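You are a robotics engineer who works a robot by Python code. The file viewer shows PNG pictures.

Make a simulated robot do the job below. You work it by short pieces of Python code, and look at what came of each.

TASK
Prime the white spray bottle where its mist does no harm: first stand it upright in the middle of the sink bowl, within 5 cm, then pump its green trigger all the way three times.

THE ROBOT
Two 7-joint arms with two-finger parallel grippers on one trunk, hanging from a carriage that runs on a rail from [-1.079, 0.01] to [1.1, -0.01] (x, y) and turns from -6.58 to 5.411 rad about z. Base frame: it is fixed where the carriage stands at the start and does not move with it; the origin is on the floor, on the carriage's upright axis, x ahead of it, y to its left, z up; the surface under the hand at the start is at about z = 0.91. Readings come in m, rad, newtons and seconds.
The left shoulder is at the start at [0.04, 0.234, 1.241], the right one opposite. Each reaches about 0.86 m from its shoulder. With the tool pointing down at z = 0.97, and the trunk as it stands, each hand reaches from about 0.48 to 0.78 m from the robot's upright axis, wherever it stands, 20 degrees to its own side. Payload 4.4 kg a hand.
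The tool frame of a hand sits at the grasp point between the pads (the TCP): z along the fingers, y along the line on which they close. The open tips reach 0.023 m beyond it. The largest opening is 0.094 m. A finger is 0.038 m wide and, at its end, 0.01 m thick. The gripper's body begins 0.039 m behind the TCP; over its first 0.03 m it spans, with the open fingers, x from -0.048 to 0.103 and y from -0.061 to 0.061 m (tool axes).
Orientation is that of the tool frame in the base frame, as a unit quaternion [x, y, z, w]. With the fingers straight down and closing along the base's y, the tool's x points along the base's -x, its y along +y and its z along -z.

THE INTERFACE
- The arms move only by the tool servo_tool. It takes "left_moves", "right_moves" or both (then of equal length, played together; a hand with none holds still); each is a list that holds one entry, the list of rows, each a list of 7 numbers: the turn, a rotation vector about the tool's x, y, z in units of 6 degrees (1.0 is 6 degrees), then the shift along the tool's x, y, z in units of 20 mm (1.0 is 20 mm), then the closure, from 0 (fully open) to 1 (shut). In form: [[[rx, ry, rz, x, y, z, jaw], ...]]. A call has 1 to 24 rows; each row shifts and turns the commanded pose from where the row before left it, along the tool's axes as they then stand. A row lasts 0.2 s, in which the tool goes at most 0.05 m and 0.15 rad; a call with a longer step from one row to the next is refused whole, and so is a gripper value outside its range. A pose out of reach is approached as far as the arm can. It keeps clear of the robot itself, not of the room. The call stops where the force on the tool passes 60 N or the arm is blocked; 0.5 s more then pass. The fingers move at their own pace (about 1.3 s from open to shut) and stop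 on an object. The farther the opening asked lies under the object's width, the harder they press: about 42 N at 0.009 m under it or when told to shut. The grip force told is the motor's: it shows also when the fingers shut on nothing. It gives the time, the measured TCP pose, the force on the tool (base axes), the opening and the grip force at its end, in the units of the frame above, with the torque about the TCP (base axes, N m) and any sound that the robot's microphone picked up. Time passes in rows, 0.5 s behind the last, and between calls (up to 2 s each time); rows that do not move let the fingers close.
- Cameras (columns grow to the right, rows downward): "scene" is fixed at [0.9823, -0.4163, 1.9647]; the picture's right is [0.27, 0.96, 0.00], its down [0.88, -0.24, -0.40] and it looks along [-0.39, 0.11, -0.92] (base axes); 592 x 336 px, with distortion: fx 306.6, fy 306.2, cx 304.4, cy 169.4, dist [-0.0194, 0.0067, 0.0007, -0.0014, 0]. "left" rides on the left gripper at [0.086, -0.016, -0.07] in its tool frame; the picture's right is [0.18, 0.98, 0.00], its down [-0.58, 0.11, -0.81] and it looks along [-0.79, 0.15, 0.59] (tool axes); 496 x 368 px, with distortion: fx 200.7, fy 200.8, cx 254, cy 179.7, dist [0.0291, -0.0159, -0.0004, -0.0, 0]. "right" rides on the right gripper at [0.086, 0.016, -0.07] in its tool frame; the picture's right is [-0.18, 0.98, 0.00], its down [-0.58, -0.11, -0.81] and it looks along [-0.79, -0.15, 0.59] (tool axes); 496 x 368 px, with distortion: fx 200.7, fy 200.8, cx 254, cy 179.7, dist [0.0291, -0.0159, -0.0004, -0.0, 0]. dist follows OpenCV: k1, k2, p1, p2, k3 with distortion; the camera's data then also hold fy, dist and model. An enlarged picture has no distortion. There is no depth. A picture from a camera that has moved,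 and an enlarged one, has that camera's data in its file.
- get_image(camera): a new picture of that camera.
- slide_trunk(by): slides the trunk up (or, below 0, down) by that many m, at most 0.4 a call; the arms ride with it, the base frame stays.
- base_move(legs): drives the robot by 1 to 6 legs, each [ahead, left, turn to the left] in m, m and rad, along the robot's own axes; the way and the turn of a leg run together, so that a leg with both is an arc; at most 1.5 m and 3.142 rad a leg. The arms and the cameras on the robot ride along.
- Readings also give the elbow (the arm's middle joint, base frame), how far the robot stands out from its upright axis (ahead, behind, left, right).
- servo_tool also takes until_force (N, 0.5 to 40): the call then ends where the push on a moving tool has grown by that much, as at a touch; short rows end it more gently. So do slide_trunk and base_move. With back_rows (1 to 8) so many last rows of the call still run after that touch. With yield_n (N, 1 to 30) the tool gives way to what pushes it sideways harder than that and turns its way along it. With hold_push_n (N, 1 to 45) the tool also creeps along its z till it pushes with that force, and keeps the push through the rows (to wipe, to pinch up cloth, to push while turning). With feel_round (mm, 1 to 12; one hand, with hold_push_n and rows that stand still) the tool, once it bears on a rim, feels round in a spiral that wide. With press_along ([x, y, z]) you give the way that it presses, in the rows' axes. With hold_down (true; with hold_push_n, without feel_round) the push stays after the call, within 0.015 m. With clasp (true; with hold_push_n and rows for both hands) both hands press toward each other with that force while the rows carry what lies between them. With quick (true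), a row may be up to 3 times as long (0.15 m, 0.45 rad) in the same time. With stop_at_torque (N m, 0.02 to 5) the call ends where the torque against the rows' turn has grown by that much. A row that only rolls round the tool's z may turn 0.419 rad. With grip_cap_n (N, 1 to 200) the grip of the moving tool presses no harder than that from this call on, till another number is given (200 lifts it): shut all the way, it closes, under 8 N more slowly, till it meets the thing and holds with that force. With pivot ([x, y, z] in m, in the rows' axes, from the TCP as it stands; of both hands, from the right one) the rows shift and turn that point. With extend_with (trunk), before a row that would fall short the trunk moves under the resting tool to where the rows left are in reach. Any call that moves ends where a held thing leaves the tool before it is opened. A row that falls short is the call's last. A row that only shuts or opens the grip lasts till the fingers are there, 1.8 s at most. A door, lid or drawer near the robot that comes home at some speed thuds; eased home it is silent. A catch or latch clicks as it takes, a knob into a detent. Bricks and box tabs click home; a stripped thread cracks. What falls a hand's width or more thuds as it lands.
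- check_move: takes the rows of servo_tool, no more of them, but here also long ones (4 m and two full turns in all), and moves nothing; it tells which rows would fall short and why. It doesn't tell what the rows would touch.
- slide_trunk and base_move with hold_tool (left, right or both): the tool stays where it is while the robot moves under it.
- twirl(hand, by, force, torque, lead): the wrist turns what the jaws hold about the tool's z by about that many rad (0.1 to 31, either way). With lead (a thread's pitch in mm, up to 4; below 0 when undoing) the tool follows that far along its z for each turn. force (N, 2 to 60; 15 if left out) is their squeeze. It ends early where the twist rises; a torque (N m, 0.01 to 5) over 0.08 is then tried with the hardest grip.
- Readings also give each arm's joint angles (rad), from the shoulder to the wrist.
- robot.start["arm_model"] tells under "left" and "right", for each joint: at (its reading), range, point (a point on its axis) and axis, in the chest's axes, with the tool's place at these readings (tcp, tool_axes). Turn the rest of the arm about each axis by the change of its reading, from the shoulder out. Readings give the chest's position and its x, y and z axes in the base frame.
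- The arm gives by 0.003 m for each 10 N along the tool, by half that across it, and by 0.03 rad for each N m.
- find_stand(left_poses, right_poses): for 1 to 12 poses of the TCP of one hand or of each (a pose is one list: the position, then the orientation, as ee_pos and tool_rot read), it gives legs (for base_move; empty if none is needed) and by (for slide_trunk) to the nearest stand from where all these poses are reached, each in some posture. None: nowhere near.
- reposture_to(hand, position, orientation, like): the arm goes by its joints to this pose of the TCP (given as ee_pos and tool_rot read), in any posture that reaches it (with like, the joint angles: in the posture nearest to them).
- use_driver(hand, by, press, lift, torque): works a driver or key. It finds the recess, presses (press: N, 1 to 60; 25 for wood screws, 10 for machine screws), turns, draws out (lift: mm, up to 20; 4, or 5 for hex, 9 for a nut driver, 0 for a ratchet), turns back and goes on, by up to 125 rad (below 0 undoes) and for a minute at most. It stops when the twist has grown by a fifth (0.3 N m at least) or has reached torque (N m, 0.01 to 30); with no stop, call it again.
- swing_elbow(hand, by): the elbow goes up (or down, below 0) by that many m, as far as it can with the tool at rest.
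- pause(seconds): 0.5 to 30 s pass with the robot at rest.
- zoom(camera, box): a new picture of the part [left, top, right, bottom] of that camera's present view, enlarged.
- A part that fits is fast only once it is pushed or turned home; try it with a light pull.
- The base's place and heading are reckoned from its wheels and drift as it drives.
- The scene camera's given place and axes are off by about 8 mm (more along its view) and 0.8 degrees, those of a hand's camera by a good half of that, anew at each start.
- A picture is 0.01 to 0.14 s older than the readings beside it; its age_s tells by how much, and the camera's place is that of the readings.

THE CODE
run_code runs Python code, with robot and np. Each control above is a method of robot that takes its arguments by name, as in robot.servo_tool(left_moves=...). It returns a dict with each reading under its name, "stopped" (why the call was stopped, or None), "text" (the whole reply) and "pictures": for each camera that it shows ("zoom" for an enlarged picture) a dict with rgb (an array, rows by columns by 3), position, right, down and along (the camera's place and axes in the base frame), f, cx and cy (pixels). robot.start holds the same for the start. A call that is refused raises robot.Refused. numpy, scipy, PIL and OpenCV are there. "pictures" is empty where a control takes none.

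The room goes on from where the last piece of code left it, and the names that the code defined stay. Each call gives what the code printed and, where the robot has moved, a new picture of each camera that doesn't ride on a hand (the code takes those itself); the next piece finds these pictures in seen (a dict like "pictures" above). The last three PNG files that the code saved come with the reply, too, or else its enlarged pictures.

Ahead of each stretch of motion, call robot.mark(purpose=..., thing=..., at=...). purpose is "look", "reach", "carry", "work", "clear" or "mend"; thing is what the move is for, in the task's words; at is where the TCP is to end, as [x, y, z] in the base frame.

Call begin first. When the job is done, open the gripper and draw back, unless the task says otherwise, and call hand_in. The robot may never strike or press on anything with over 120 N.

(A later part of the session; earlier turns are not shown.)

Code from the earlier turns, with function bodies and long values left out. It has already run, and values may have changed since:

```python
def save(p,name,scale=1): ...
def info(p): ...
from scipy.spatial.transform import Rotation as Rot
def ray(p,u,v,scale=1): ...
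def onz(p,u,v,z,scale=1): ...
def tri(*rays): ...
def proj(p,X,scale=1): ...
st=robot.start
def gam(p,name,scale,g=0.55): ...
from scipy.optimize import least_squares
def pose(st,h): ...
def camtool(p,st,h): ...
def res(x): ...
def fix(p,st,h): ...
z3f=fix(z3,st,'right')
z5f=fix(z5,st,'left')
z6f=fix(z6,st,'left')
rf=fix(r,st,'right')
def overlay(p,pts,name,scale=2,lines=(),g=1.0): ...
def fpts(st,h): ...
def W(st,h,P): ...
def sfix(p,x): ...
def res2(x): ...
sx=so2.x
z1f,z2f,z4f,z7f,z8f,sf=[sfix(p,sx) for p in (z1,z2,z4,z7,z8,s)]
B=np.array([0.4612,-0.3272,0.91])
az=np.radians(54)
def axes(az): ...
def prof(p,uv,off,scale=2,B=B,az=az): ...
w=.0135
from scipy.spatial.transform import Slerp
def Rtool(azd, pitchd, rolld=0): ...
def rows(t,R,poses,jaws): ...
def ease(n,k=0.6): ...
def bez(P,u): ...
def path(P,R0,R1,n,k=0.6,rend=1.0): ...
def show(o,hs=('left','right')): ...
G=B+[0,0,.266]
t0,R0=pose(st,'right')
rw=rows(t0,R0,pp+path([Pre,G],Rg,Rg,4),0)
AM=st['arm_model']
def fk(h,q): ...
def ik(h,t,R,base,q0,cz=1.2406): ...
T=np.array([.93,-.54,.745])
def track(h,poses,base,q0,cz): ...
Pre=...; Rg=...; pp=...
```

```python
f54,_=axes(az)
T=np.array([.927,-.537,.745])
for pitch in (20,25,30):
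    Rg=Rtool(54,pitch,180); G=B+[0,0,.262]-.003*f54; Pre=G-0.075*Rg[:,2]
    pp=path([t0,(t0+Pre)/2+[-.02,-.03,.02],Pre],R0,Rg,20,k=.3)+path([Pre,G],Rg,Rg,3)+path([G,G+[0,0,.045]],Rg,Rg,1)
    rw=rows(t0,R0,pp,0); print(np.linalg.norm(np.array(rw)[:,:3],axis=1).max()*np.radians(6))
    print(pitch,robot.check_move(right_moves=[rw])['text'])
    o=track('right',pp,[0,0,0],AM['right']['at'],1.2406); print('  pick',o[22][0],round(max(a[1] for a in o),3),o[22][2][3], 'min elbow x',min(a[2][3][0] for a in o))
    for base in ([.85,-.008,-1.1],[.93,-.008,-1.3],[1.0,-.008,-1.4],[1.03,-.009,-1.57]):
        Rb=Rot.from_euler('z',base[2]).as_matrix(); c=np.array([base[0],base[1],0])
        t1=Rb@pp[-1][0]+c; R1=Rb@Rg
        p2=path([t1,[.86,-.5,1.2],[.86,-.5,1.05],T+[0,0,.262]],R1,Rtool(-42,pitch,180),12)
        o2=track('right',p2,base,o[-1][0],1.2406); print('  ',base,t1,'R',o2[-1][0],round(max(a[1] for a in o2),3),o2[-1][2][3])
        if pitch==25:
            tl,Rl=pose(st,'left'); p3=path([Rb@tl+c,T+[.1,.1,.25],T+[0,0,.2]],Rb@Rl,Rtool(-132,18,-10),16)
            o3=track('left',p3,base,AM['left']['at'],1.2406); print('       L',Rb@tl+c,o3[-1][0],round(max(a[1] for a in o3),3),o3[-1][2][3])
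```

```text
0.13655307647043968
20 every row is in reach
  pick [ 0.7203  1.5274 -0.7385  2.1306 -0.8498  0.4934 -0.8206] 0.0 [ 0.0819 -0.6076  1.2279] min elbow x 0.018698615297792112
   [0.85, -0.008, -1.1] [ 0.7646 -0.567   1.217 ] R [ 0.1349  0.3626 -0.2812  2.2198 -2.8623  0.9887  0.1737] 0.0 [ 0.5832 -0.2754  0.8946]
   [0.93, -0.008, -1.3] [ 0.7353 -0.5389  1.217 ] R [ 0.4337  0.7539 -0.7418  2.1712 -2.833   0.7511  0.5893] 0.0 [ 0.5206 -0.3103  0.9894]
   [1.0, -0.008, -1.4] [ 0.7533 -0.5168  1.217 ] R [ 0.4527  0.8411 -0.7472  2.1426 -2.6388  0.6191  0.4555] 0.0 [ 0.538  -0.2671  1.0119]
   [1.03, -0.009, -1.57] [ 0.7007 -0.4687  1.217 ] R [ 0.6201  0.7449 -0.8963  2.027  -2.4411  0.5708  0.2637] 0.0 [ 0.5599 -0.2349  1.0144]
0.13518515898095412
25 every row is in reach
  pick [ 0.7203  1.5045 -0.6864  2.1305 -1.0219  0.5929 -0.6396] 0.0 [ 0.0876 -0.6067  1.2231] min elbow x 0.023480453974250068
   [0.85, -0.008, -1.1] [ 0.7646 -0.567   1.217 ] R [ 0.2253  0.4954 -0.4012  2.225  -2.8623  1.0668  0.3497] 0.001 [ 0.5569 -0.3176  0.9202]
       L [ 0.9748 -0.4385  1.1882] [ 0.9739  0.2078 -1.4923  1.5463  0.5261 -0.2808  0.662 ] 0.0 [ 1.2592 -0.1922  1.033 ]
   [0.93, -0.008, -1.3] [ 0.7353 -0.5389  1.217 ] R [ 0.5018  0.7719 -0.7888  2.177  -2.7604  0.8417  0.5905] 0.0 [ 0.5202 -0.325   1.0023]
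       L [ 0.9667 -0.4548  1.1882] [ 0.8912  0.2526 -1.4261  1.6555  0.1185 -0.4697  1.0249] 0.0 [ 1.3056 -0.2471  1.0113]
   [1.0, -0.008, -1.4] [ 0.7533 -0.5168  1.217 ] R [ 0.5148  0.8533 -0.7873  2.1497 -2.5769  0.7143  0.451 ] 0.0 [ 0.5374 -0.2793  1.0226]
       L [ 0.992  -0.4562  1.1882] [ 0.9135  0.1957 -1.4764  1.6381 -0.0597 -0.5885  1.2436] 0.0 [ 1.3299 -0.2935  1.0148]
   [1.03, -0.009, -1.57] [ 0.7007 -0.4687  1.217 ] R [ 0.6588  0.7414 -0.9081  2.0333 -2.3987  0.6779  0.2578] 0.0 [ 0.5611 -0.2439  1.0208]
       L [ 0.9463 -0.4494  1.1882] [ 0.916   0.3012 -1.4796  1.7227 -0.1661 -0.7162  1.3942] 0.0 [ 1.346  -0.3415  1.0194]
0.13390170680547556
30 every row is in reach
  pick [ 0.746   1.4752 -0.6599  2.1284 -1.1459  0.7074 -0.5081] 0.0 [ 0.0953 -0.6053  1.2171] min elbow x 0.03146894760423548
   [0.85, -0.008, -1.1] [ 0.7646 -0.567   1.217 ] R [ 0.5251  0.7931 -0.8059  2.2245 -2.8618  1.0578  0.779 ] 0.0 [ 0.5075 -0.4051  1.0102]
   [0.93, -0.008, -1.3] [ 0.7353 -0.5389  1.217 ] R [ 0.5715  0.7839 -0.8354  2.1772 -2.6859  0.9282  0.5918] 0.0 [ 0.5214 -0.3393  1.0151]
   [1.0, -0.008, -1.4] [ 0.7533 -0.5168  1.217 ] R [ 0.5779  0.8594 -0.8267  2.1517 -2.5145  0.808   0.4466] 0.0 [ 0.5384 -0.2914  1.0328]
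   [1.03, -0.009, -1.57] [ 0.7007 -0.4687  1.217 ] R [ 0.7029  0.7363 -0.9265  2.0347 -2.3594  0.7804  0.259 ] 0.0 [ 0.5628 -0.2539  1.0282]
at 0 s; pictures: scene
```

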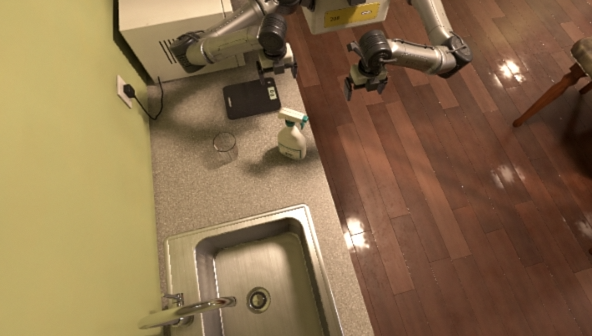

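```python
def boxpts(x,y,z,d=.005):
    g=[np.linspace(a,b,max(2,int(abs(b-a)/d)+1)) for a,b in (x,y,z)]; return np.stack(np.meshgrid(*g),-1).reshape(-1,3)
def hand(h,gap):
    g=gap/2; cy=.013 if h=='right' else -.016; P=[]
    for sg in (-1,1):
        P+=[boxpts((-.019,.019),(sg*g,sg*(g+.010)),(0,.023),.003),boxpts((-.019,.019),(sg*g,sg*(g+.014)),(-.05,.002),.003)]
    P+=[boxpts((-.025,.025),(-.047,.047),(-.058,-.039)),boxpts((-.035,.035),(-.05,.05),(-.10,-.058),.01),boxpts((-.048,-.03),(-.018,.018),(-.09,-.045)),boxpts((.06,.108),(cy-.025,cy+.025),(-.105,-.045),.008),boxpts((-.045,.045),(-.045,.045),(-.21,-.10),.015)]
    return np.vstack(P)
def sdbox(P,lo,hi):
    d=np.maximum(np.array(lo)-P,P-np.array(hi)); return np.linalg.norm(np.maximum(d,0),axis=1)+np.minimum(d.max(1),0)
def bottle_d(P,B,az):
    f,n=axes(az); Q=np.stack([(P-B)@f,(P-B)@n,P[:,2]-B[2]],1); rr=np.hypot(Q[:,0],Q[:,1]); C=np.stack([rr,0*rr,Q[:,2]],1)
    return dict(head=min(sdbox(Q,[-.032,-.012,.243],[.057,.012,.27]).min(),sdbox(Q,[-.036,-.012,.233],[-.024,.012,.25]).min()),trig=sdbox(Q,[.035,-.005,.2],[.046,.005,.25]).min(),collar=sdbox(C,[-1,-1,.21],[.0175,1,.229]).min(),body=sdbox(Q,[-.05,-.03,0],[.05,.03,.14]).min())
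def spout_d(P):
    C=np.stack([np.hypot(P[:,0]-.933,P[:,1]+.593),0*P[:,0],P[:,2]],1); return sdbox(C,[-1,-1,1.112],[.014,1,1.22]).min()
PIT=26
Rg=Rtool(54,PIT,180); G=B+[0,0,.262]-.003*f54; Pre=G-0.045*f54+[0,0,.032]
t1=t0+[.07,0,0]
pp=path([t1,t1+[-.005,-.01,.07],Pre-.02*f54+[0,0,.045],Pre],R0,Rg,20,k=.3)+path([Pre,G],Rg,Rg,4)
H=hand('right',.094)
for t,R in [(t1,R0)]+pp: print(t,{k:round(v,3) for k,v in bottle_d(H@R.T+t,B,az).items()})
o=track('right',pp,[.07,0,0],AM['right']['at'],1.2406)
for a in o[::3]: print(a[0],round(a[1],3),a[2][3])
H2=hand('right',.024)
for a in (-30,-42,-55):
    print(a,[round(spout_d(HH@Rtool(a,PIT,180).T+T+[0,0,.262+dz]),3) for HH in (H2,H) for dz in (0,.02,.05)])
```

```text
[ 0.3757 -0.3282  1.1789] {'head': np.float64(0.044), 'trig': np.float64(0.084), 'collar': np.float64(0.065), 'body': np.float64(0.11)}
[ 0.3754 -0.3295  1.1864] {'head': np.float64(0.048), 'trig': np.float64(0.082), 'collar': np.float64(0.066), 'body': np.float64(0.115)}
[ 0.3755 -0.3311  1.1941] {'head': np.float64(0.053), 'trig': np.float64(0.079), 'collar': np.float64(0.066), 'body': np.float64(0.121)}
[ 0.3762 -0.3333  1.2016] {'head': np.float64(0.056), 'trig': np.float64(0.077), 'collar': np.float64(0.068), 'body': np.float64(0.127)}
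[ 0.3775 -0.3359  1.2088] {'head': np.float64(0.051), 'trig': np.float64(0.074), 'collar': np.float64(0.069), 'body': np.float64(0.132)}
[ 0.3795 -0.3389  1.2154] {'head': np.float64(0.047), 'trig': np.float64(0.073), 'collar': np.float64(0.072), 'body': np.float64(0.137)}
[ 0.3822 -0.3422  1.2213] {'head': np.float64(0.043), 'trig': np.float64(0.072), 'collar': np.float64(0.074), 'body': np.float64(0.141)}
[ 0.3855 -0.3458  1.2262] {'head': np.float64(0.041), 'trig': np.float64(0.072), 'collar': np.float64(0.077), 'body': np.float64(0.144)}
[ 0.3893 -0.3495  1.2301] {'head': np.float64(0.041), 'trig': np.float64(0.073), 'collar': np.float64(0.08), 'body': np.float64(0.146)}
[ 0.3935 -0.3533  1.2329] {'head': np.float64(0.041), 'trig': np.float64(0.075), 'collar': np.float64(0.082), 'body': np.float64(0.148)}
[ 0.3981 -0.3569  1.2346] {'head': np.float64(0.043), 'trig': np.float64(0.078), 'collar': np.float64(0.084), 'body': np.float64(0.148)}
[ 0.4028 -0.3603  1.2351] {'head': np.float64(0.043), 'trig': np.float64(0.08), 'collar': np.float64(0.084), 'body': np.float64(0.148)}
[ 0.4075 -0.3633  1.2345] {'head': np.float64(0.041), 'trig': np.float64(0.082), 'collar': np.float64(0.083), 'body': np.float64(0.146)}
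[ 0.4121 -0.3658  1.2329] {'head': np.float64(0.04), 'trig': np.float64(0.084), 'collar': np.float64(0.081), 'body': np.float64(0.145)}
[ 0.4165 -0.3677  1.2304] {'head': np.float64(0.039), 'trig': np.float64(0.085), 'collar': np.float64(0.079), 'body': np.float64(0.142)}
[ 0.4205 -0.3689  1.227 ] {'head': np.float64(0.038), 'trig': np.float64(0.086), 'collar': np.float64(0.076), 'body': np.float64(0.14)}
[ 0.424  -0.3695  1.223 ] {'head': np.float64(0.037), 'trig': np.float64(0.086), 'collar': np.float64(0.073), 'body': np.float64(0.138)}
[ 0.4271 -0.3694  1.2185] {'head': np.float64(0.036), 'trig': np.float64(0.086), 'collar': np.float64(0.069), 'body': np.float64(0.135)}
[ 0.4296 -0.3688  1.2137] {'head': np.float64(0.035), 'trig': np.float64(0.085), 'collar': np.float64(0.065), 'body': np.float64(0.133)}
[ 0.4315 -0.3676  1.2088] {'head': np.float64(0.035), 'trig': np.float64(0.084), 'collar': np.float64(0.061), 'body': np.float64(0.13)}
[ 0.433 -0.366  1.204] {'head': np.float64(0.035), 'trig': np.float64(0.082), 'collar': np.float64(0.056), 'body': np.float64(0.128)}
[ 0.4381 -0.359   1.1978] {'head': np.float64(0.035), 'trig': np.float64(0.074), 'collar': np.float64(0.048), 'body': np.float64(0.122)}
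[ 0.4462 -0.3478  1.188 ] {'head': np.float64(0.035), 'trig': np.float64(0.061), 'collar': np.float64(0.038), 'body': np.float64(0.112)}
[ 0.4543 -0.3367  1.1782] {'head': np.float64(0.02), 'trig': np.float64(0.05), 'collar': np.float64(0.032), 'body': np.float64(0.102)}
[ 0.4594 -0.3296  1.172 ] {'head': np.float64(0.009), 'trig': np.float64(0.045), 'collar': np.float64(0.031), 'body': np.float64(0.096)}
[ 1.0253  1.2703 -0.5306  2.4261 -1.2286  1.9878 -1.9078] 0.0 [ 0.2317 -0.5874  1.1983]
[ 1.0192  1.345  -0.4937  2.336  -1.0821  1.8812 -1.7404] 0.0 [ 0.2081 -0.5961  1.2126]
[ 0.9709  1.4628 -0.4797  2.2456 -0.9513  1.7034 -1.5921] 0.0 [ 0.1708 -0.6051  1.2326]
[ 0.914   1.6166 -0.5341  2.1825 -0.815   1.4519 -1.4784] 0.0 [ 0.1254 -0.6092  1.2627]
[ 0.8907  1.7536 -0.6567  2.1677 -0.6744  1.1734 -1.3737] 0.0 [ 0.0872 -0.6061  1.2909]
[ 0.8822  1.8479 -0.7861  2.2042 -0.558   0.8953 -1.259 ] 0.0 [ 0.0613 -0.6006  1.3093]
[ 0.8664  1.9056 -0.8852  2.2738 -0.4791  0.6319 -1.1445] 0.0 [ 0.0464 -0.596   1.3206]
[ 0.768   1.8536 -0.8483  2.3142 -0.5549  0.4779 -1.0379] 0.0 [ 0.0679 -0.6005  1.314 ]
-30 [np.float64(0.013), np.float64(0.013), np.float64(0.013), np.float64(0.013), np.float64(0.013), np.float64(0.013)]
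-42 [np.float64(0.021), np.float64(0.021), np.float64(0.021), np.float64(0.021), np.float64(0.021), np.float64(0.021)]
-55 [np.float64(0.028), np.float64(0.028), np.float64(0.028), np.float64(0.028), np.float64(0.028), np.float64(0.028)]
at 0 s; pictures: none, as the robot has not moved
```

```python
PIT=22; UP=.15; CZ=1.2406+UP
Rg=Rtool(54,PIT,180); G=B+[0,0,.261]-.004*f54; Pre=G-0.02*f54+[0,0,.045]
t1=t0+[0,0,UP]
pp=path([t1,Pre-.01*f54+[0,0,.07],Pre],R0,Rg,20,k=.3)+path([Pre,G],Rg,Rg,4)+path([G,G+[0,0,.05]],Rg,Rg,1)
print(min(min(bottle_d(H@R.T+t,B,az).values()) for t,R in pp[:20]))
o=track('right',pp,[0,0,0],AM['right']['at'],CZ)
for a in o[2::3]: print(a[0],round(a[1],3),a[2][3],round(sdbox(a[2][3:4],[-.5,-.82,.9],[.01,-.42,1.2])[0],3))
T=np.array([.928,-.536,.745])
for base in ([.93,-.008,-1.3],[.98,-.008,-1.4],[1.03,-.009,-1.5]):
    Rb=Rot.from_euler('z',base[2]).as_matrix(); c=np.array([base[0],base[1],0])
    ta=Rb@pp[-1][0]+c; R1=Rb@Rg
    p2=path([ta,[.86,-.48,1.2],[.86,-.48,1.05],T+[0,0,.262]],R1,Rtool(-47,PIT,180),12)
    o2=track('right',p2,base,o[-1][0],CZ); print('  ',base,ta,'R',o2[-1][0],round(max(a[1] for a in o2),3),o2[-1][2][3])
    tl,Rl=pose(st,'left'); p3=path([Rb@tl+c+[0,0,UP],T+[.1,.1,.25],T+[0,0,.2]],Rb@Rl,Rtool(-137,18,-10),16)
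    o3=track('left',p3,base,AM['left']['at'],CZ); print('       L',Rb@tl+c,o3[-1][0],round(max(a[1] for a in o3),3),o3[-1][2][3])
```

```text
0.03633737927971708
[ 0.9448  1.2754 -0.5474  2.3092 -1.263   1.8873 -1.8744] 0.0 [ 0.1566 -0.5879  1.3393] 0.202
[ 0.8554  1.2987 -0.5455  2.1646 -1.2089  1.7152 -1.7512] 0.0 [ 0.1453 -0.5907  1.3345] 0.191
[ 0.7437  1.334  -0.5409  2.0534 -1.1224  1.4858 -1.6096] 0.0 [ 0.1298 -0.5947  1.3326] 0.179
[ 0.6111  1.3878 -0.5445  1.999  -1.0082  1.1973 -1.4709] 0.0 [ 0.1101 -0.5997  1.3371] 0.17
[ 0.4781  1.4511 -0.5684  2.0024 -0.8709  0.8732 -1.3582] 0.0 [ 0.0917 -0.6042  1.3482] 0.169
[ 0.3693  1.5009 -0.606   2.0429 -0.7183  0.5645 -1.2915] 0.0 [ 0.0798 -0.6067  1.3589] 0.174
[ 0.3178  1.4929 -0.6392  2.0675 -0.6472  0.389  -1.2661] 0.0 [ 0.0788 -0.6063  1.3531] 0.168
[ 0.3457  1.3929 -0.7052  2.0227 -0.7664  0.3741 -1.2294] 0.0 [ 0.0916 -0.5994  1.3176] 0.143
   [0.93, -0.008, -1.3] [ 0.7343 -0.5385  1.221 ] R [ 0.0654  0.4146 -0.4687  1.8779 -2.8623  0.5474  0.133 ] 0.001 [ 0.5955 -0.1949  1.0447]
       L [ 0.9667 -0.4548  1.1882] [ 0.7017  0.1525 -1.4235  1.221  -0.0074 -0.0458  0.9426] 0.0 [ 1.2575 -0.2133  1.1072]
   [0.98, -0.008, -1.4] [ 0.7324 -0.5163  1.221 ] R [ 0.1512  0.5269 -0.5897  1.8491 -2.7549  0.4778  0.1458] 0.001 [ 0.5979 -0.1914  1.0658]
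       L [ 0.972  -0.4562  1.1882] [ 0.6417  0.1417 -1.3467  1.245  -0.2533 -0.1362  1.1352] 0.0 [ 1.2792 -0.2304  1.0943]
   [1.03, -0.009, -1.5] [ 0.7328 -0.4901  1.221 ] R [ 0.2426  0.5997 -0.6918  1.8038 -2.5717  0.4092  0.0465] 0.0 [ 0.6117 -0.1794  1.0853]
       L [ 0.9773 -0.4541  1.1882] [ 0.6235  0.1273 -1.3298  1.248  -0.469  -0.2295  1.3524] 0.0 [ 1.2999 -0.2557  1.0902]
at 0 s; pictures: none, as the robot has not moved
```

```python
robot.mark(purpose='reach',thing='white spray bottle',at=[float(v) for v in G])
cur=robot.slide_trunk(by=0.12); show(cur)
t1,R1=pose(cur,'right')
pp=path([t1,Pre-.01*f54+[0,0,.06],Pre],R1,Rg,20,k=.3)
rw=rows(t1,R1,pp,np.linspace(0,.25,20))
ck=robot.check_move(right_moves=[rw])['text']; print(ck)
if ck.startswith('every row'):
    cur=robot.servo_tool(right_moves=[rw]); show(cur,['right']); print(cur['pictures'].keys())
    r2=fix(robot.get_image(camera='right')['pictures']['right'],cur,'right')
    def bl(B,az):
        f,n=axes(az); M=lambda L:np.array([B+a*f+b*n+[0,0,c] for a,b,c in L])
        th=np.linspace(0,2*np.pi,33)
        return [M([(-.025,-.012,.269),(.043,-.012,.269),(.043,.012,.269),(-.025,.012,.269),(-.025,-.012,.269)]),M([(.0175*np.cos(a),.0175*np.sin(a),.21) for a in th]),M([(.044,0,.25),(.046,0,.224),(.043,0,.2),(.038,0,.2)])]
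    overlay(r2,[],'r2.png',2.5,bl(B,az))
```

```text
t 2.0 stopped None base [0.0014, -0.0006, 0.0] chest [0.0001, 0.0006, 1.3616]
left {'ee_pos': [0.4414, -0.0835, 1.3055], 'tool_rot': [0.0, 1.0, 0.0, -0.001], 'force': [0.6, 0.2, 0.0], 'torque': [-0.01, -0.04, -0.01], 'finger_gap': 0.0942, 'grip_force': 0.0, 'joint angles': [1.461, 0.017, -1.138, 1.646, 1.484, -2.007, 1.585], 'elbow': [0.4113, 0.2124, 1.3329]}
right {'ee_pos': [0.306, -0.328, 1.2979], 'tool_rot': [0.001, 1.0, 0.0, 0.0], 'force': [0.4, -0.6, 0.0], 'torque': [0.04, 0.02, -0.02], 'finger_gap': 0.0942, 'grip_force': 0.1, 'joint angles': [1.018, 1.257, -0.545, 2.452, -1.283, 2.007, -1.967], 'elbow': [0.1652, -0.5847, 1.3133]}
every row is in reach
t 6.7 stopped None base [0.0014, -0.0006, 0.0] chest [0.0001, 0.0005, 1.3613]
right {'ee_pos': [0.4463, -0.3472, 1.2167], 'tool_rot': [0.738, 0.378, 0.499, -0.253], 'force': [-0.6, 0.1, -0.5], 'torque': [0.02, 0.04, -0.03], 'finger_gap': 0.0694, 'grip_force': 0.1, 'joint angles': [0.567, 1.562, -0.819, 2.103, -0.618, 0.41, -1.21], 'elbow': [0.0706, -0.612, 1.3515], "joints allow a turn about the tool's z of": [4.189, -1.745]}
dict_keys([])
at 7 s; pictures: scene, r2.png
```

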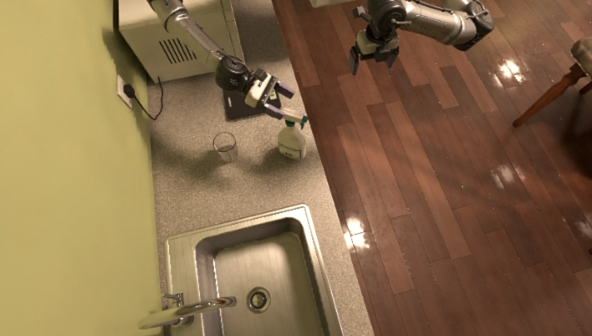

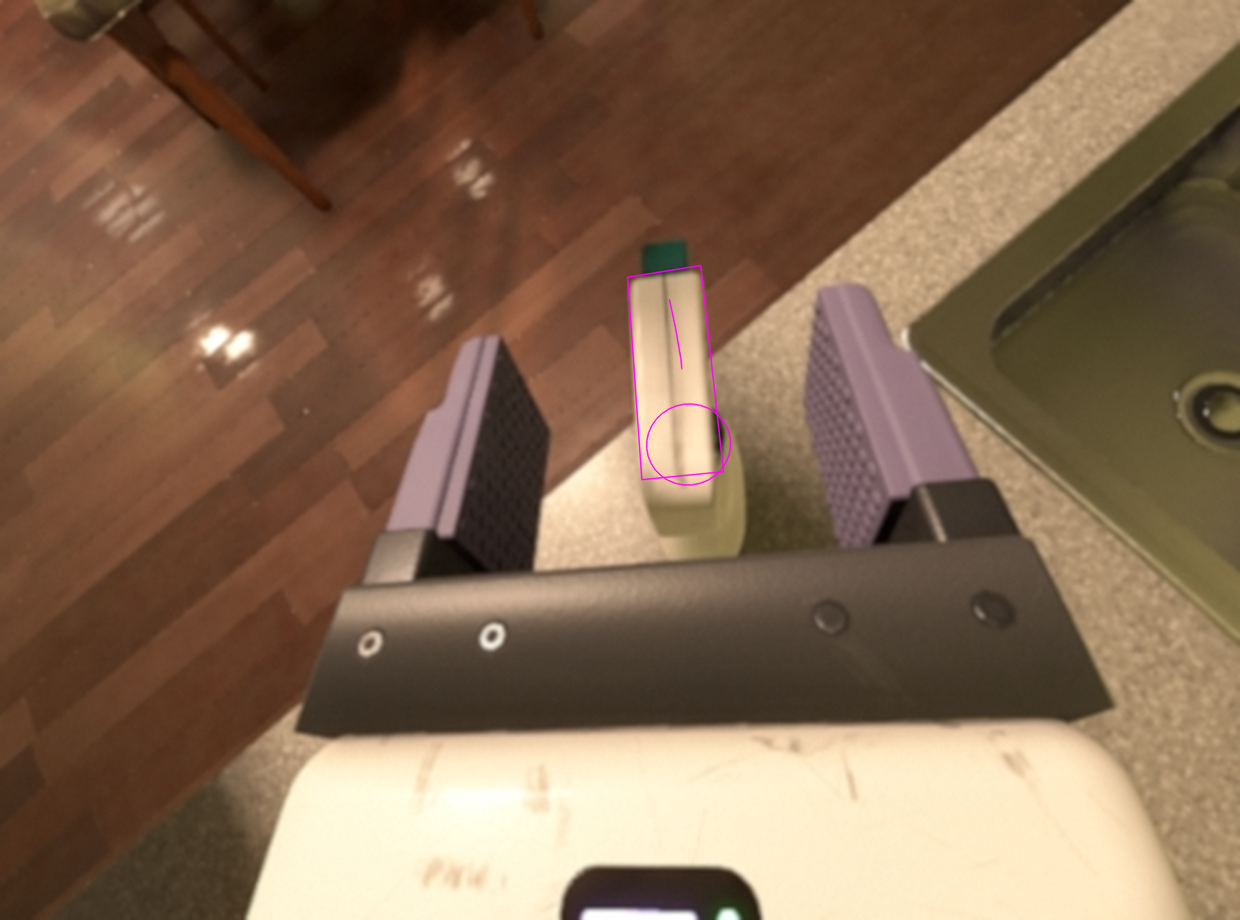

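```python
X=onz(r2,682,505,B[2]+.24,2.5); print('rear f',(X-B)@f54)
print('drain',tri(ray(r2,1219,409,2.5),ray(z8f,578,337,2),ray(z5f,422,222,2)))
if (X-B)@f54>-.043:
    t1,R1=pose(cur,'right')
    pp=path([t1,G-.012*f54+[0,0,.012],G],R1,Rg,5)
    rw=rows(t1,R1,pp,[.3,.36,.42,.48,.55])+[[0,0,0,0,0,0,1.]]
    cur=robot.servo_tool(right_moves=[rw]); show(cur,['right']); print(cur['text'][-300:])
    r3=fix(robot.get_image(camera='right')['pictures']['right'],cur,'right'); overlay(r3,[],'r3.png',2,bl(B,az))
    zz=sfix(robot.zoom(camera='scene',box=[252,96,332,166])['pictures']['zoom'],sx); overlay(zz,[],'zz.png',2,bl(B,az))
```

```text
rear f -0.02970338128331364
drain (array([ 0.931 , -0.5765,  0.7404]), [0.0037, 0.0015, 0.003])
t 9.2 stopped None base [0.0014, -0.0006, 0.0] chest [0.0, 0.0004, 1.3613]
right {'ee_pos': [0.4595, -0.3292, 1.1708], 'tool_rot': [0.739, 0.377, 0.497, -0.255], 'force': [0.1, -0.3, -0.1], 'torque': [-0.03, -0.07, -0.04], 'finger_gap': 0.0242, 'grip_force': 41.8, 'joint angles': [0.546, 1.452, -0.864, 2.058, -0.735, 0.372, -1.185], 'elbow': [0.0941, -0.603, 1.3121], "joints allow a turn about the tool's z of": [4.363, -2.269]}
s allow a turn about the tool's z of: [4.363, -2.269]
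trunk travel left (down, up): [-0.498, 0.272]
robot x, y, heading: [0.0014, -0.0006, 0.0]
stands out: [0.499, 0.094, 0.303, 0.676]
chest position: [0.0, 0.0004, 1.3613]
chest axes: [[1.0, 0.0, -0.0001], [0.0, 1.0, -0.0001], [0.0001, 0.0001, 1.0]]
at 9 s; pictures: scene, r3.png, zz.png
```

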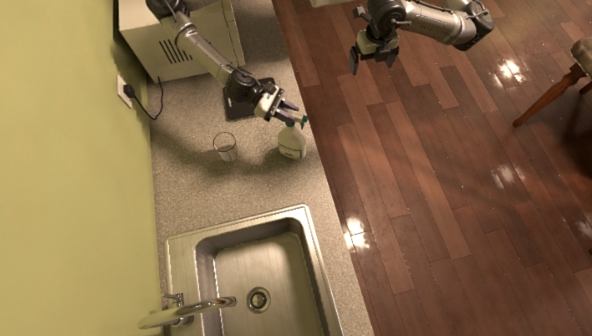

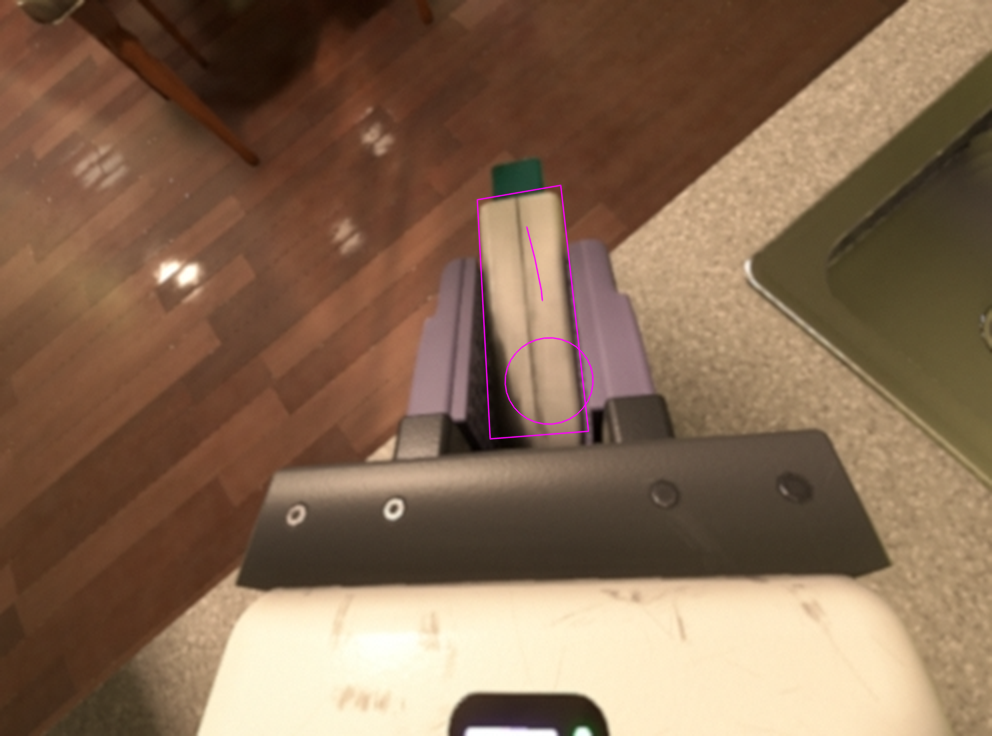

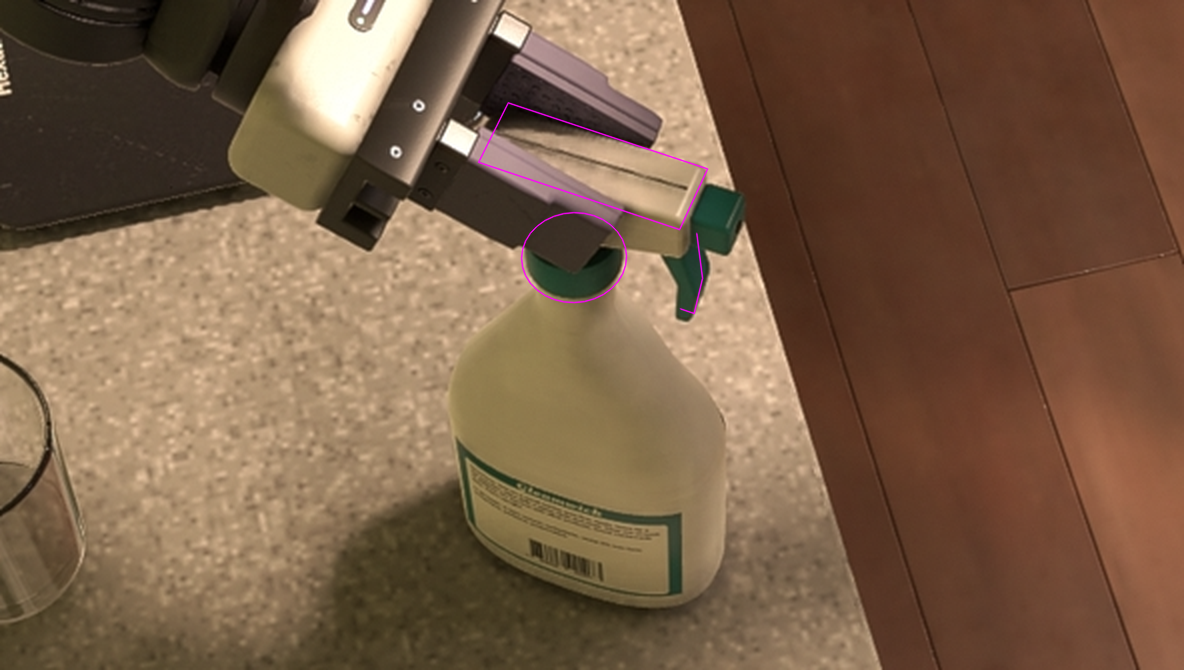

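```python
grip_t,grip_R=pose(cur,'right')
def P7(t,R): return [float(v) for v in list(t)+list(Rot.from_matrix(R).as_quat())]
q=robot.find_stand(left_poses=[P7(T+[0,0,.2],Rtool(-137,18,-10))],right_poses=[P7(T+[0,0,.26],Rtool(-47,PIT,180))]); print(q['text'])
```

```text
legs: [[0.759, -0.007, 0.0], [0.0, 0.0, -1.047]]
by: -0.1
at 9 s; pictures: scene
```

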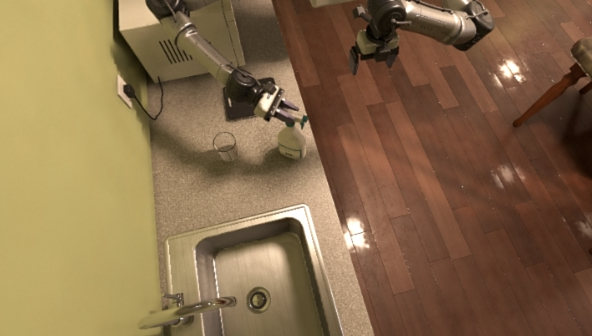

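```python
T=np.array([.928,-.537,.742])
robot.mark(purpose='carry',thing='white spray bottle',at=[float(v) for v in T+[0,0,.261]])
t1,R1=pose(cur,'right')
cur=robot.servo_tool(right_moves=[rows(t1,R1,path([t1,t1+[0,0,.055]],R1,R1,4,k=.8),1.)]); show(cur,['right'])
if cur['stopped'] is None and cur['right_finger_gap']>.022 and cur['right_force'][2]<-1:
    th=-1.45/3; legs=[]
    for i in range(3):
        a=-(i+.5)*th-.0092; legs.append([.338*np.cos(a),.338*np.sin(a),th])
    cur=robot.base_move(legs=[[float(v) for v in L] for L in legs]); print(cur['text'])
    r4=fix(robot.get_image(camera='right')['pictures']['right'],cur,'right'); save(r4,'r4.png',2)
    l4=fix(robot.get_image(camera='left')['pictures']['left'],cur,'left'); save(l4,'l4.png',2)
    s4=sfix(robot.get_image(camera='scene')['pictures']['scene'],sx); save(s4,'s4.png',2.5)
```

```text
t 10.5 stopped None base [0.0014, -0.0006, 0.0] chest [-0.0003, 0.0008, 1.3613]
right {'ee_pos': [0.46, -0.3303, 1.2262], 'tool_rot': [0.74, 0.376, 0.496, -0.255], 'force': [0.0, -0.4, -7.9], 'torque': [0.02, 0.01, -0.01], 'finger_gap': 0.0242, 'grip_force': 41.6, 'joint angles': [0.654, 1.496, -0.836, 2.103, -0.831, 0.431, -0.969], 'elbow': [0.0865, -0.605, 1.3309], "joints allow a turn about the tool's z of": [4.014, -2.094]}
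t: 16.7
left_ee_pos: [0.9776, -0.455, 1.3072]
left_tool_rot: [0.663, 0.749, 0.001, 0.0]
left_force: [-0.2, -0.2, -0.6]
left_torque: [-0.03, -0.02, 0.02]
left_finger_gap: 0.0942
left_grip_force: 0.0
left_joint angles: [1.463, 0.017, -1.136, 1.646, 1.485, -2.009, 1.585]
left_elbow: [1.2691, -0.3959, 1.3343]
right_ee_pos: [0.737, -0.5054, 1.2266]
right_tool_rot: [0.803, -0.209, 0.541, 0.138]
right_force: [-1.2, -0.2, -8.0]
right_torque: [-0.01, -0.01, -0.01]
right_finger_gap: 0.0242
right_grip_force: 41.8
right_joint angles: [0.653, 1.496, -0.836, 2.103, -0.831, 0.429, -0.97]
right_elbow: [0.4177, -0.1676, 1.3346]
trunk travel left (down, up): [-0.497, 0.273]
robot x, y, heading: [1.0083, -0.009, -1.449]
stands out: [0.499, 0.094, 0.303, 0.677]
chest position: [1.0102, -0.0092, 1.3609]
chest axes: [[0.1195, -0.9928, -0.0002], [0.9928, 0.1195, 0.0004], [-0.0003, -0.0003, 1.0]]
at 17 s; pictures: scene, r4.png, l4.png, s4.png
```

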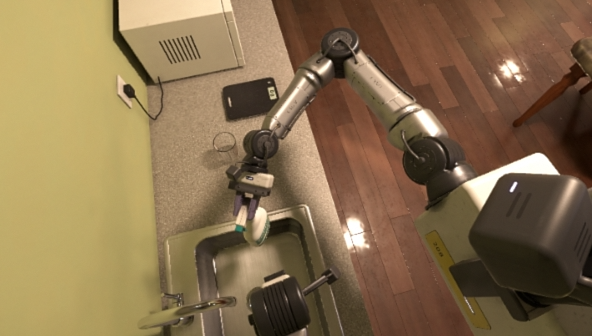

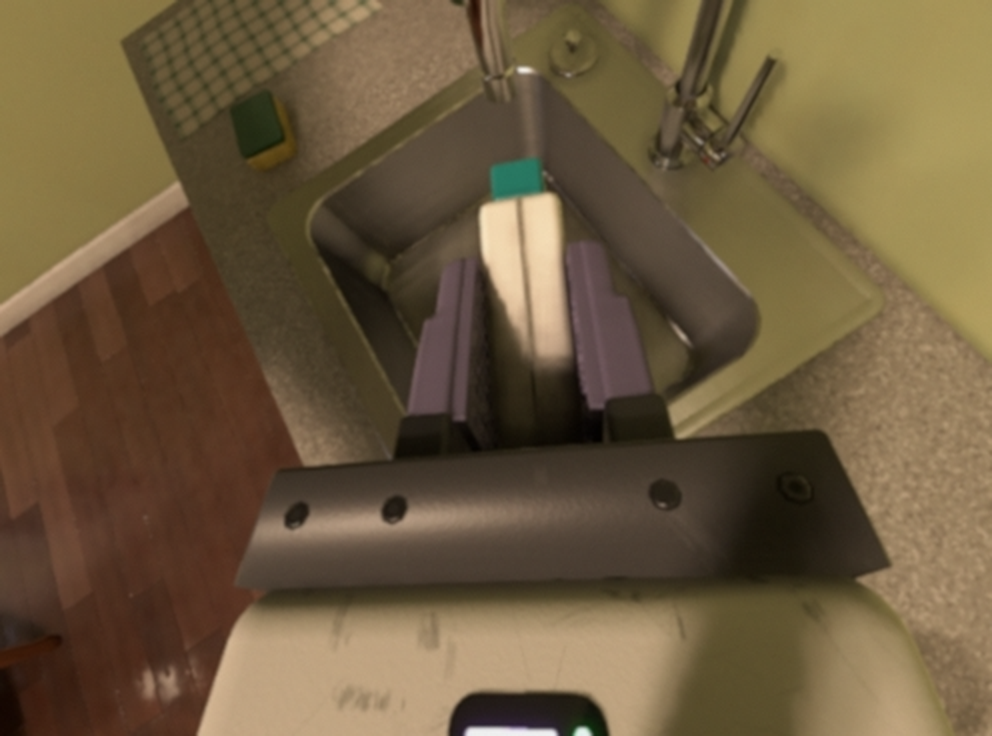

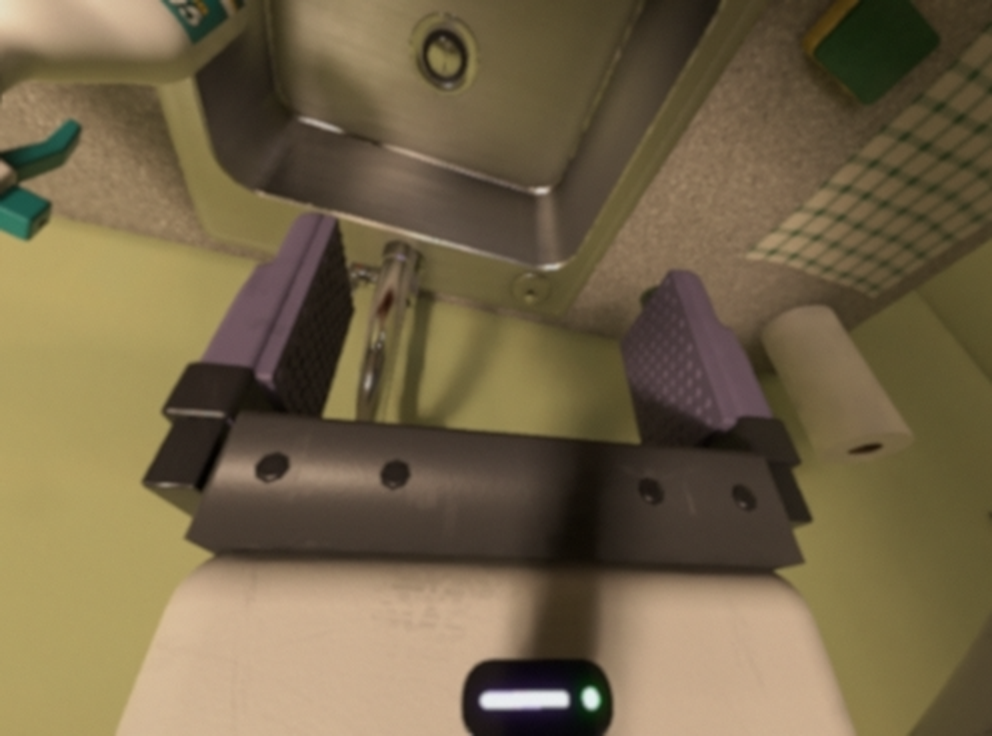

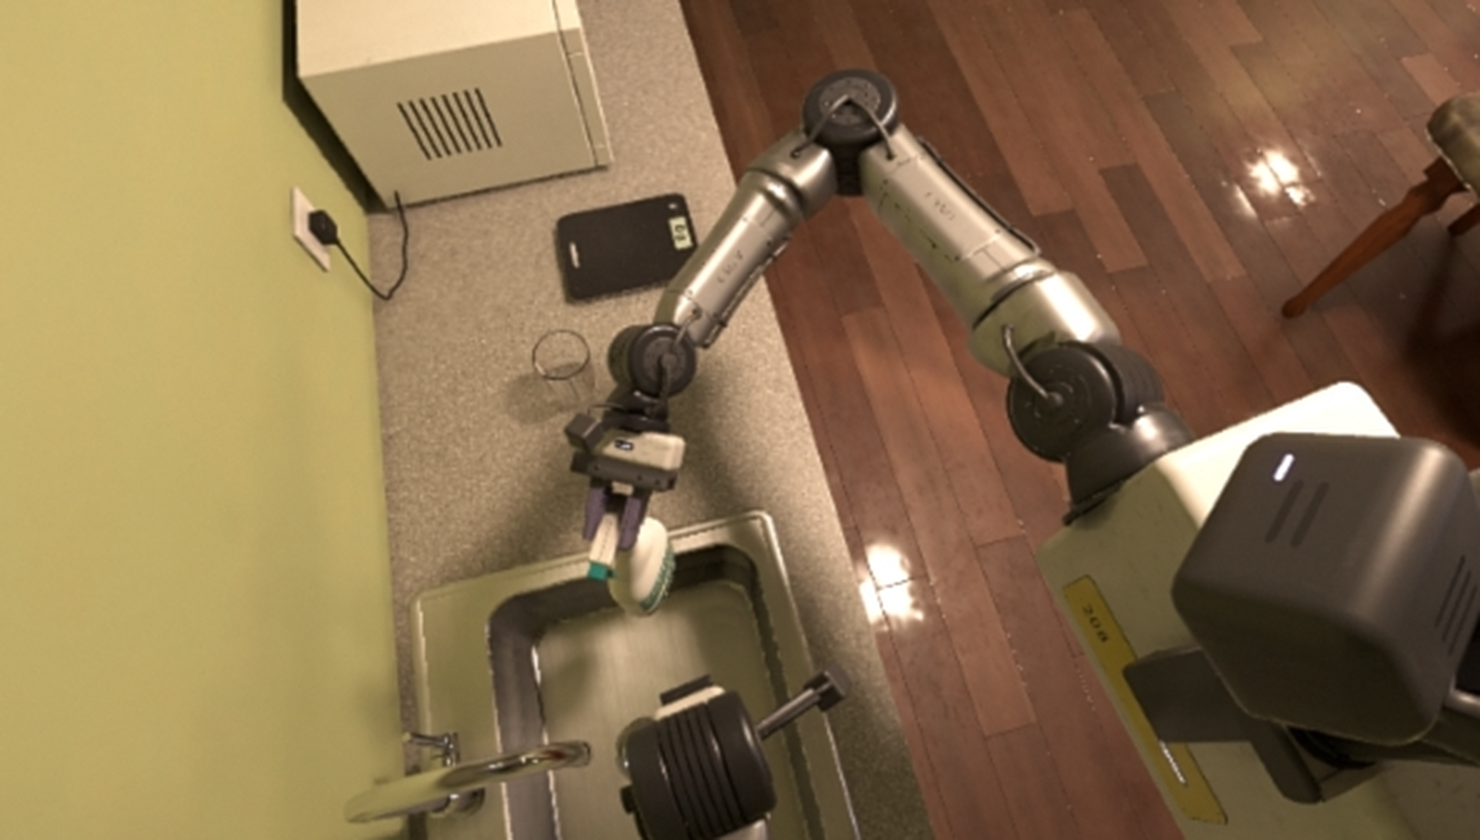

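```python
st4=cur
print('spout',tri(ray(r4,499,95,2),ray(l4,400,252,2)))
print('plug',tri(ray(r4,572,53,2),ray(l4,531,288,2)))
print('corner',tri(ray(r4,884,298,2),ray(l4,210,234,2)),'was',onz(z2f,185,215,.912,2))
for n,uv in dict(far1=(350,179),far2=(470,94),back1=(600,130),back2=(720,262),fr1=(330,285),fr2=(390,395),near=(690,385)).items(): print('r',n,onz(r4,*uv,0.913,2))
for n,uv in dict(far1=(700,50),far2=(605,220),back1=(290,200),back2=(500,258),near1=(196,95),near2=(210,145)).items(): print('l',n,onz(l4,*uv,0.913,2))
print('drain',onz(l4,445,51,.741,2))
zt=fix(robot.zoom(camera='left',box=[0,20,80,130])['pictures']['zoom'],cur,'left')
t1,R1=pose(cur,'right'); Bn=t1+R1@grip_R.T@(B-grip_t); fn=R1@grip_R.T@f54; azn=np.arctan2(fn[1],fn[0]); print(Bn,np.degrees(azn),fn)
overlay(zt,[],'zt.png',2.5,bl(Bn,azn))
zd=fix(robot.zoom(camera='left',box=[180,0,265,60])['pictures']['zoom'],cur,'left'); save(zd,'zd.png',2)
zs=sfix(robot.zoom(camera='scene',box=[200,155,310,255])['pictures']['zoom'],sx); overlay(zs,fpts(cur,'right')[4:],'zs.png',2,bl(Bn,azn))
```

```text
spout (array([ 0.9332, -0.5938,  1.1149]), [0.0019, 0.0019])
plug (array([ 1.1223, -0.7785,  0.9155]), [0.0015, 0.0015])
corner (array([ 0.6741, -0.8215,  0.9136]), [0.0022, 0.0022]) was [ 0.6654 -0.8198  0.912 ]
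r far1 [ 1.1656 -0.4547  0.913 ]
r far2 [ 1.1672 -0.6486  0.913 ]
r back1 [ 1.0087 -0.7403  0.913 ]
r back2 [ 0.7929 -0.7355  0.913 ]
r fr1 [ 1.0466 -0.3625  0.913 ]
r fr2 [ 0.8797 -0.3613  0.913 ]
r near [ 0.7073 -0.6297  0.913 ]
l far1 [ 1.1682 -0.4438  0.913 ]
l far2 [ 1.1732 -0.635   0.913 ]
l back1 [ 0.7815 -0.731   0.913 ]
l back2 [ 1.059  -0.7371  0.913 ]
l near1 [ 0.7035 -0.6331  0.913 ]
l near2 [ 0.7043 -0.6855  0.913 ]
drain [ 0.9331 -0.5733  0.741 ]
[ 0.7393 -0.5062  0.9658] -29.14353565474495 [ 0.8734 -0.487  -0.0006]
at 17 s; pictures: zt.png, zd.png, zs.png
```

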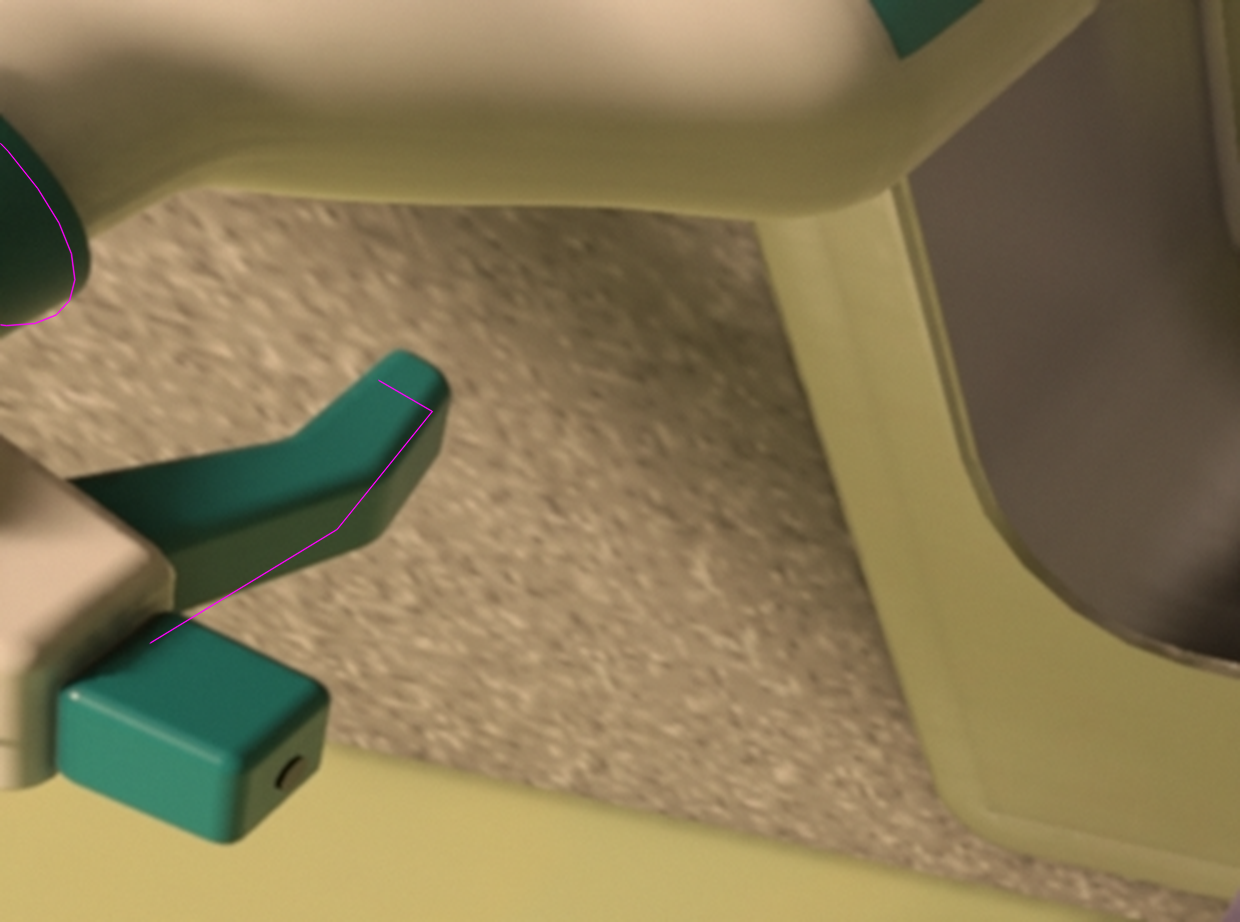

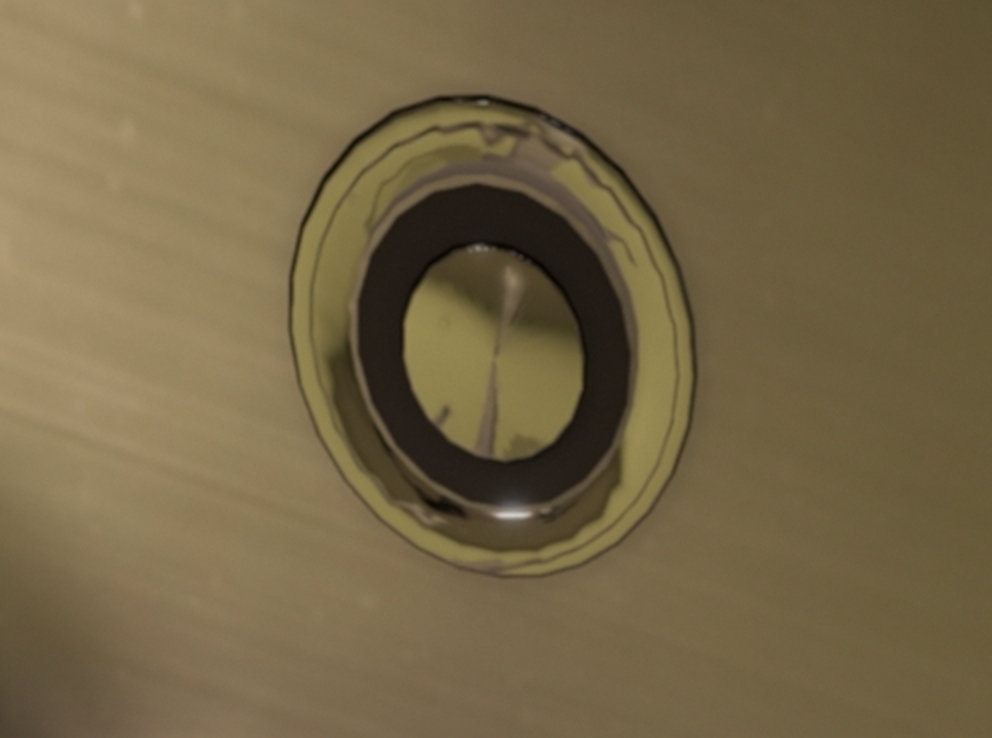

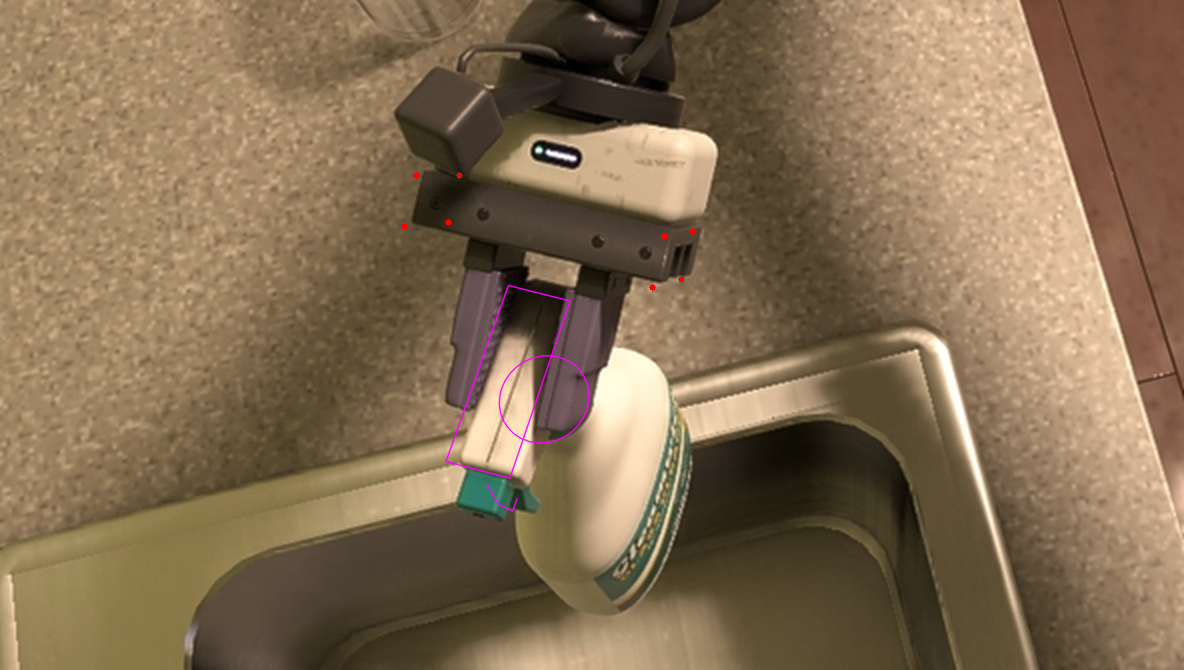

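```python
from scipy.spatial import cKDTree
T=np.array([.932,-.538,.741]); AZ=-45
Rz=Rot.from_euler('z',AZ-54,degrees=True).as_matrix(); Rp=Rz@grip_R; Gp=T+Rz@(grip_t-B)
t1,R1=pose(cur,'right')
pp=path([t1,[.86,-.50,1.23],[.87,-.49,1.06],Gp+[0,0,.013]],R1,Rp,16,k=.8,rend=.85)
tl,Rl=pose(cur,'left'); KL=cKDTree(hand('left',.094)@Rl.T+tl)
cl=[(spout_d(np.vstack([H2@R.T+t,t+.062*R@grip_R.T@f54])),KL.query(H2@R.T+t)[0].min()) for t,R in pp]; print(np.min(cl,0)); print(np.array([p[0] for p in pp]))
rw=rows(t1,R1,pp,1.)
ck=robot.check_move(right_moves=[rw])['text']; print(ck)
if ck.startswith('every row') and np.min(cl)>.02:
    cur=robot.servo_tool(right_moves=[rw]); show(cur,['right'])
    if cur['stopped'] is None and cur['right_force'][2]<-6:
        t1,R1=pose(cur,'right')
        cur=robot.servo_tool(right_moves=[rows(t1,R1,path([t1,t1-[0,0,.028]],R1,R1,18,k=0),1.)],until_force=4); show(cur,['right'])
    l5=fix(robot.get_image(camera='left')['pictures']['left'],cur,'left'); save(l5,'l5.png',2)
    r5=fix(robot.get_image(camera='right')['pictures']['right'],cur,'right'); save(r5,'r5.png',2)
```

```text
[0.0292 0.067 ]
[[ 0.7448 -0.505   1.2266]
 [ 0.7577 -0.5044  1.2254]
 [ 0.7741 -0.5035  1.2217]
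 [ 0.7921 -0.5025  1.2141]
 [ 0.8102 -0.5015  1.2017]
 [ 0.8273 -0.5007  1.1845]
 [ 0.8431 -0.5006  1.1631]
 [ 0.8572 -0.5014  1.1389]
 [ 0.8698 -0.5034  1.1136]
 [ 0.8814 -0.5067  1.0891]
 [ 0.8922 -0.5112  1.0669]
 [ 0.9024 -0.5167  1.0484]
 [ 0.9118 -0.5226  1.0341]
 [ 0.92   -0.5284  1.0241]
 [ 0.9265 -0.5331  1.0179]
 [ 0.9303 -0.536   1.0148]]
every row is in reach
t 20.9 stopped None base [1.0087, -0.009, -1.45] chest [1.0103, -0.0091, 1.3606]
right {'ee_pos': [0.9306, -0.5348, 1.0138], 'tool_rot': [0.765, -0.32, 0.517, 0.212], 'force': [-0.6, -0.5, -7.7], 'torque': [0.01, 0.01, 0.03], 'finger_gap': 0.0242, 'grip_force': 41.9, 'joint angles': [0.26, 0.642, -0.681, 1.916, -2.634, 0.499, 0.171], 'elbow': [0.5884, -0.205, 1.0652], "joints allow a turn about the tool's z of": [2.967, -3.491]}
t 23.6 stopped stopped in row 11 (right hand): the force on the tool changed by as much as was asked; the commanded pose now lies on the row's line, as far along as the tool got base [1.0087, -0.009, -1.45] chest [1.011, -0.008, 1.3597]
right {'ee_pos': [0.9308, -0.5348, 1.0027], 'tool_rot': [0.766, -0.318, 0.517, 0.211], 'force': [0.2, -0.8, -7.5], 'torque': [-0.06, 0.03, -0.01], 'finger_gap': 0.0242, 'grip_force': 41.8, 'joint angles': [0.237, 0.618, -0.66, 1.887, -2.608, 0.482, 0.11], 'elbow': [0.5933, -0.199, 1.0572], "joints allow a turn about the tool's z of": [2.967, -3.491]}
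at 24 s; pictures: scene, l5.png, r5.png
```

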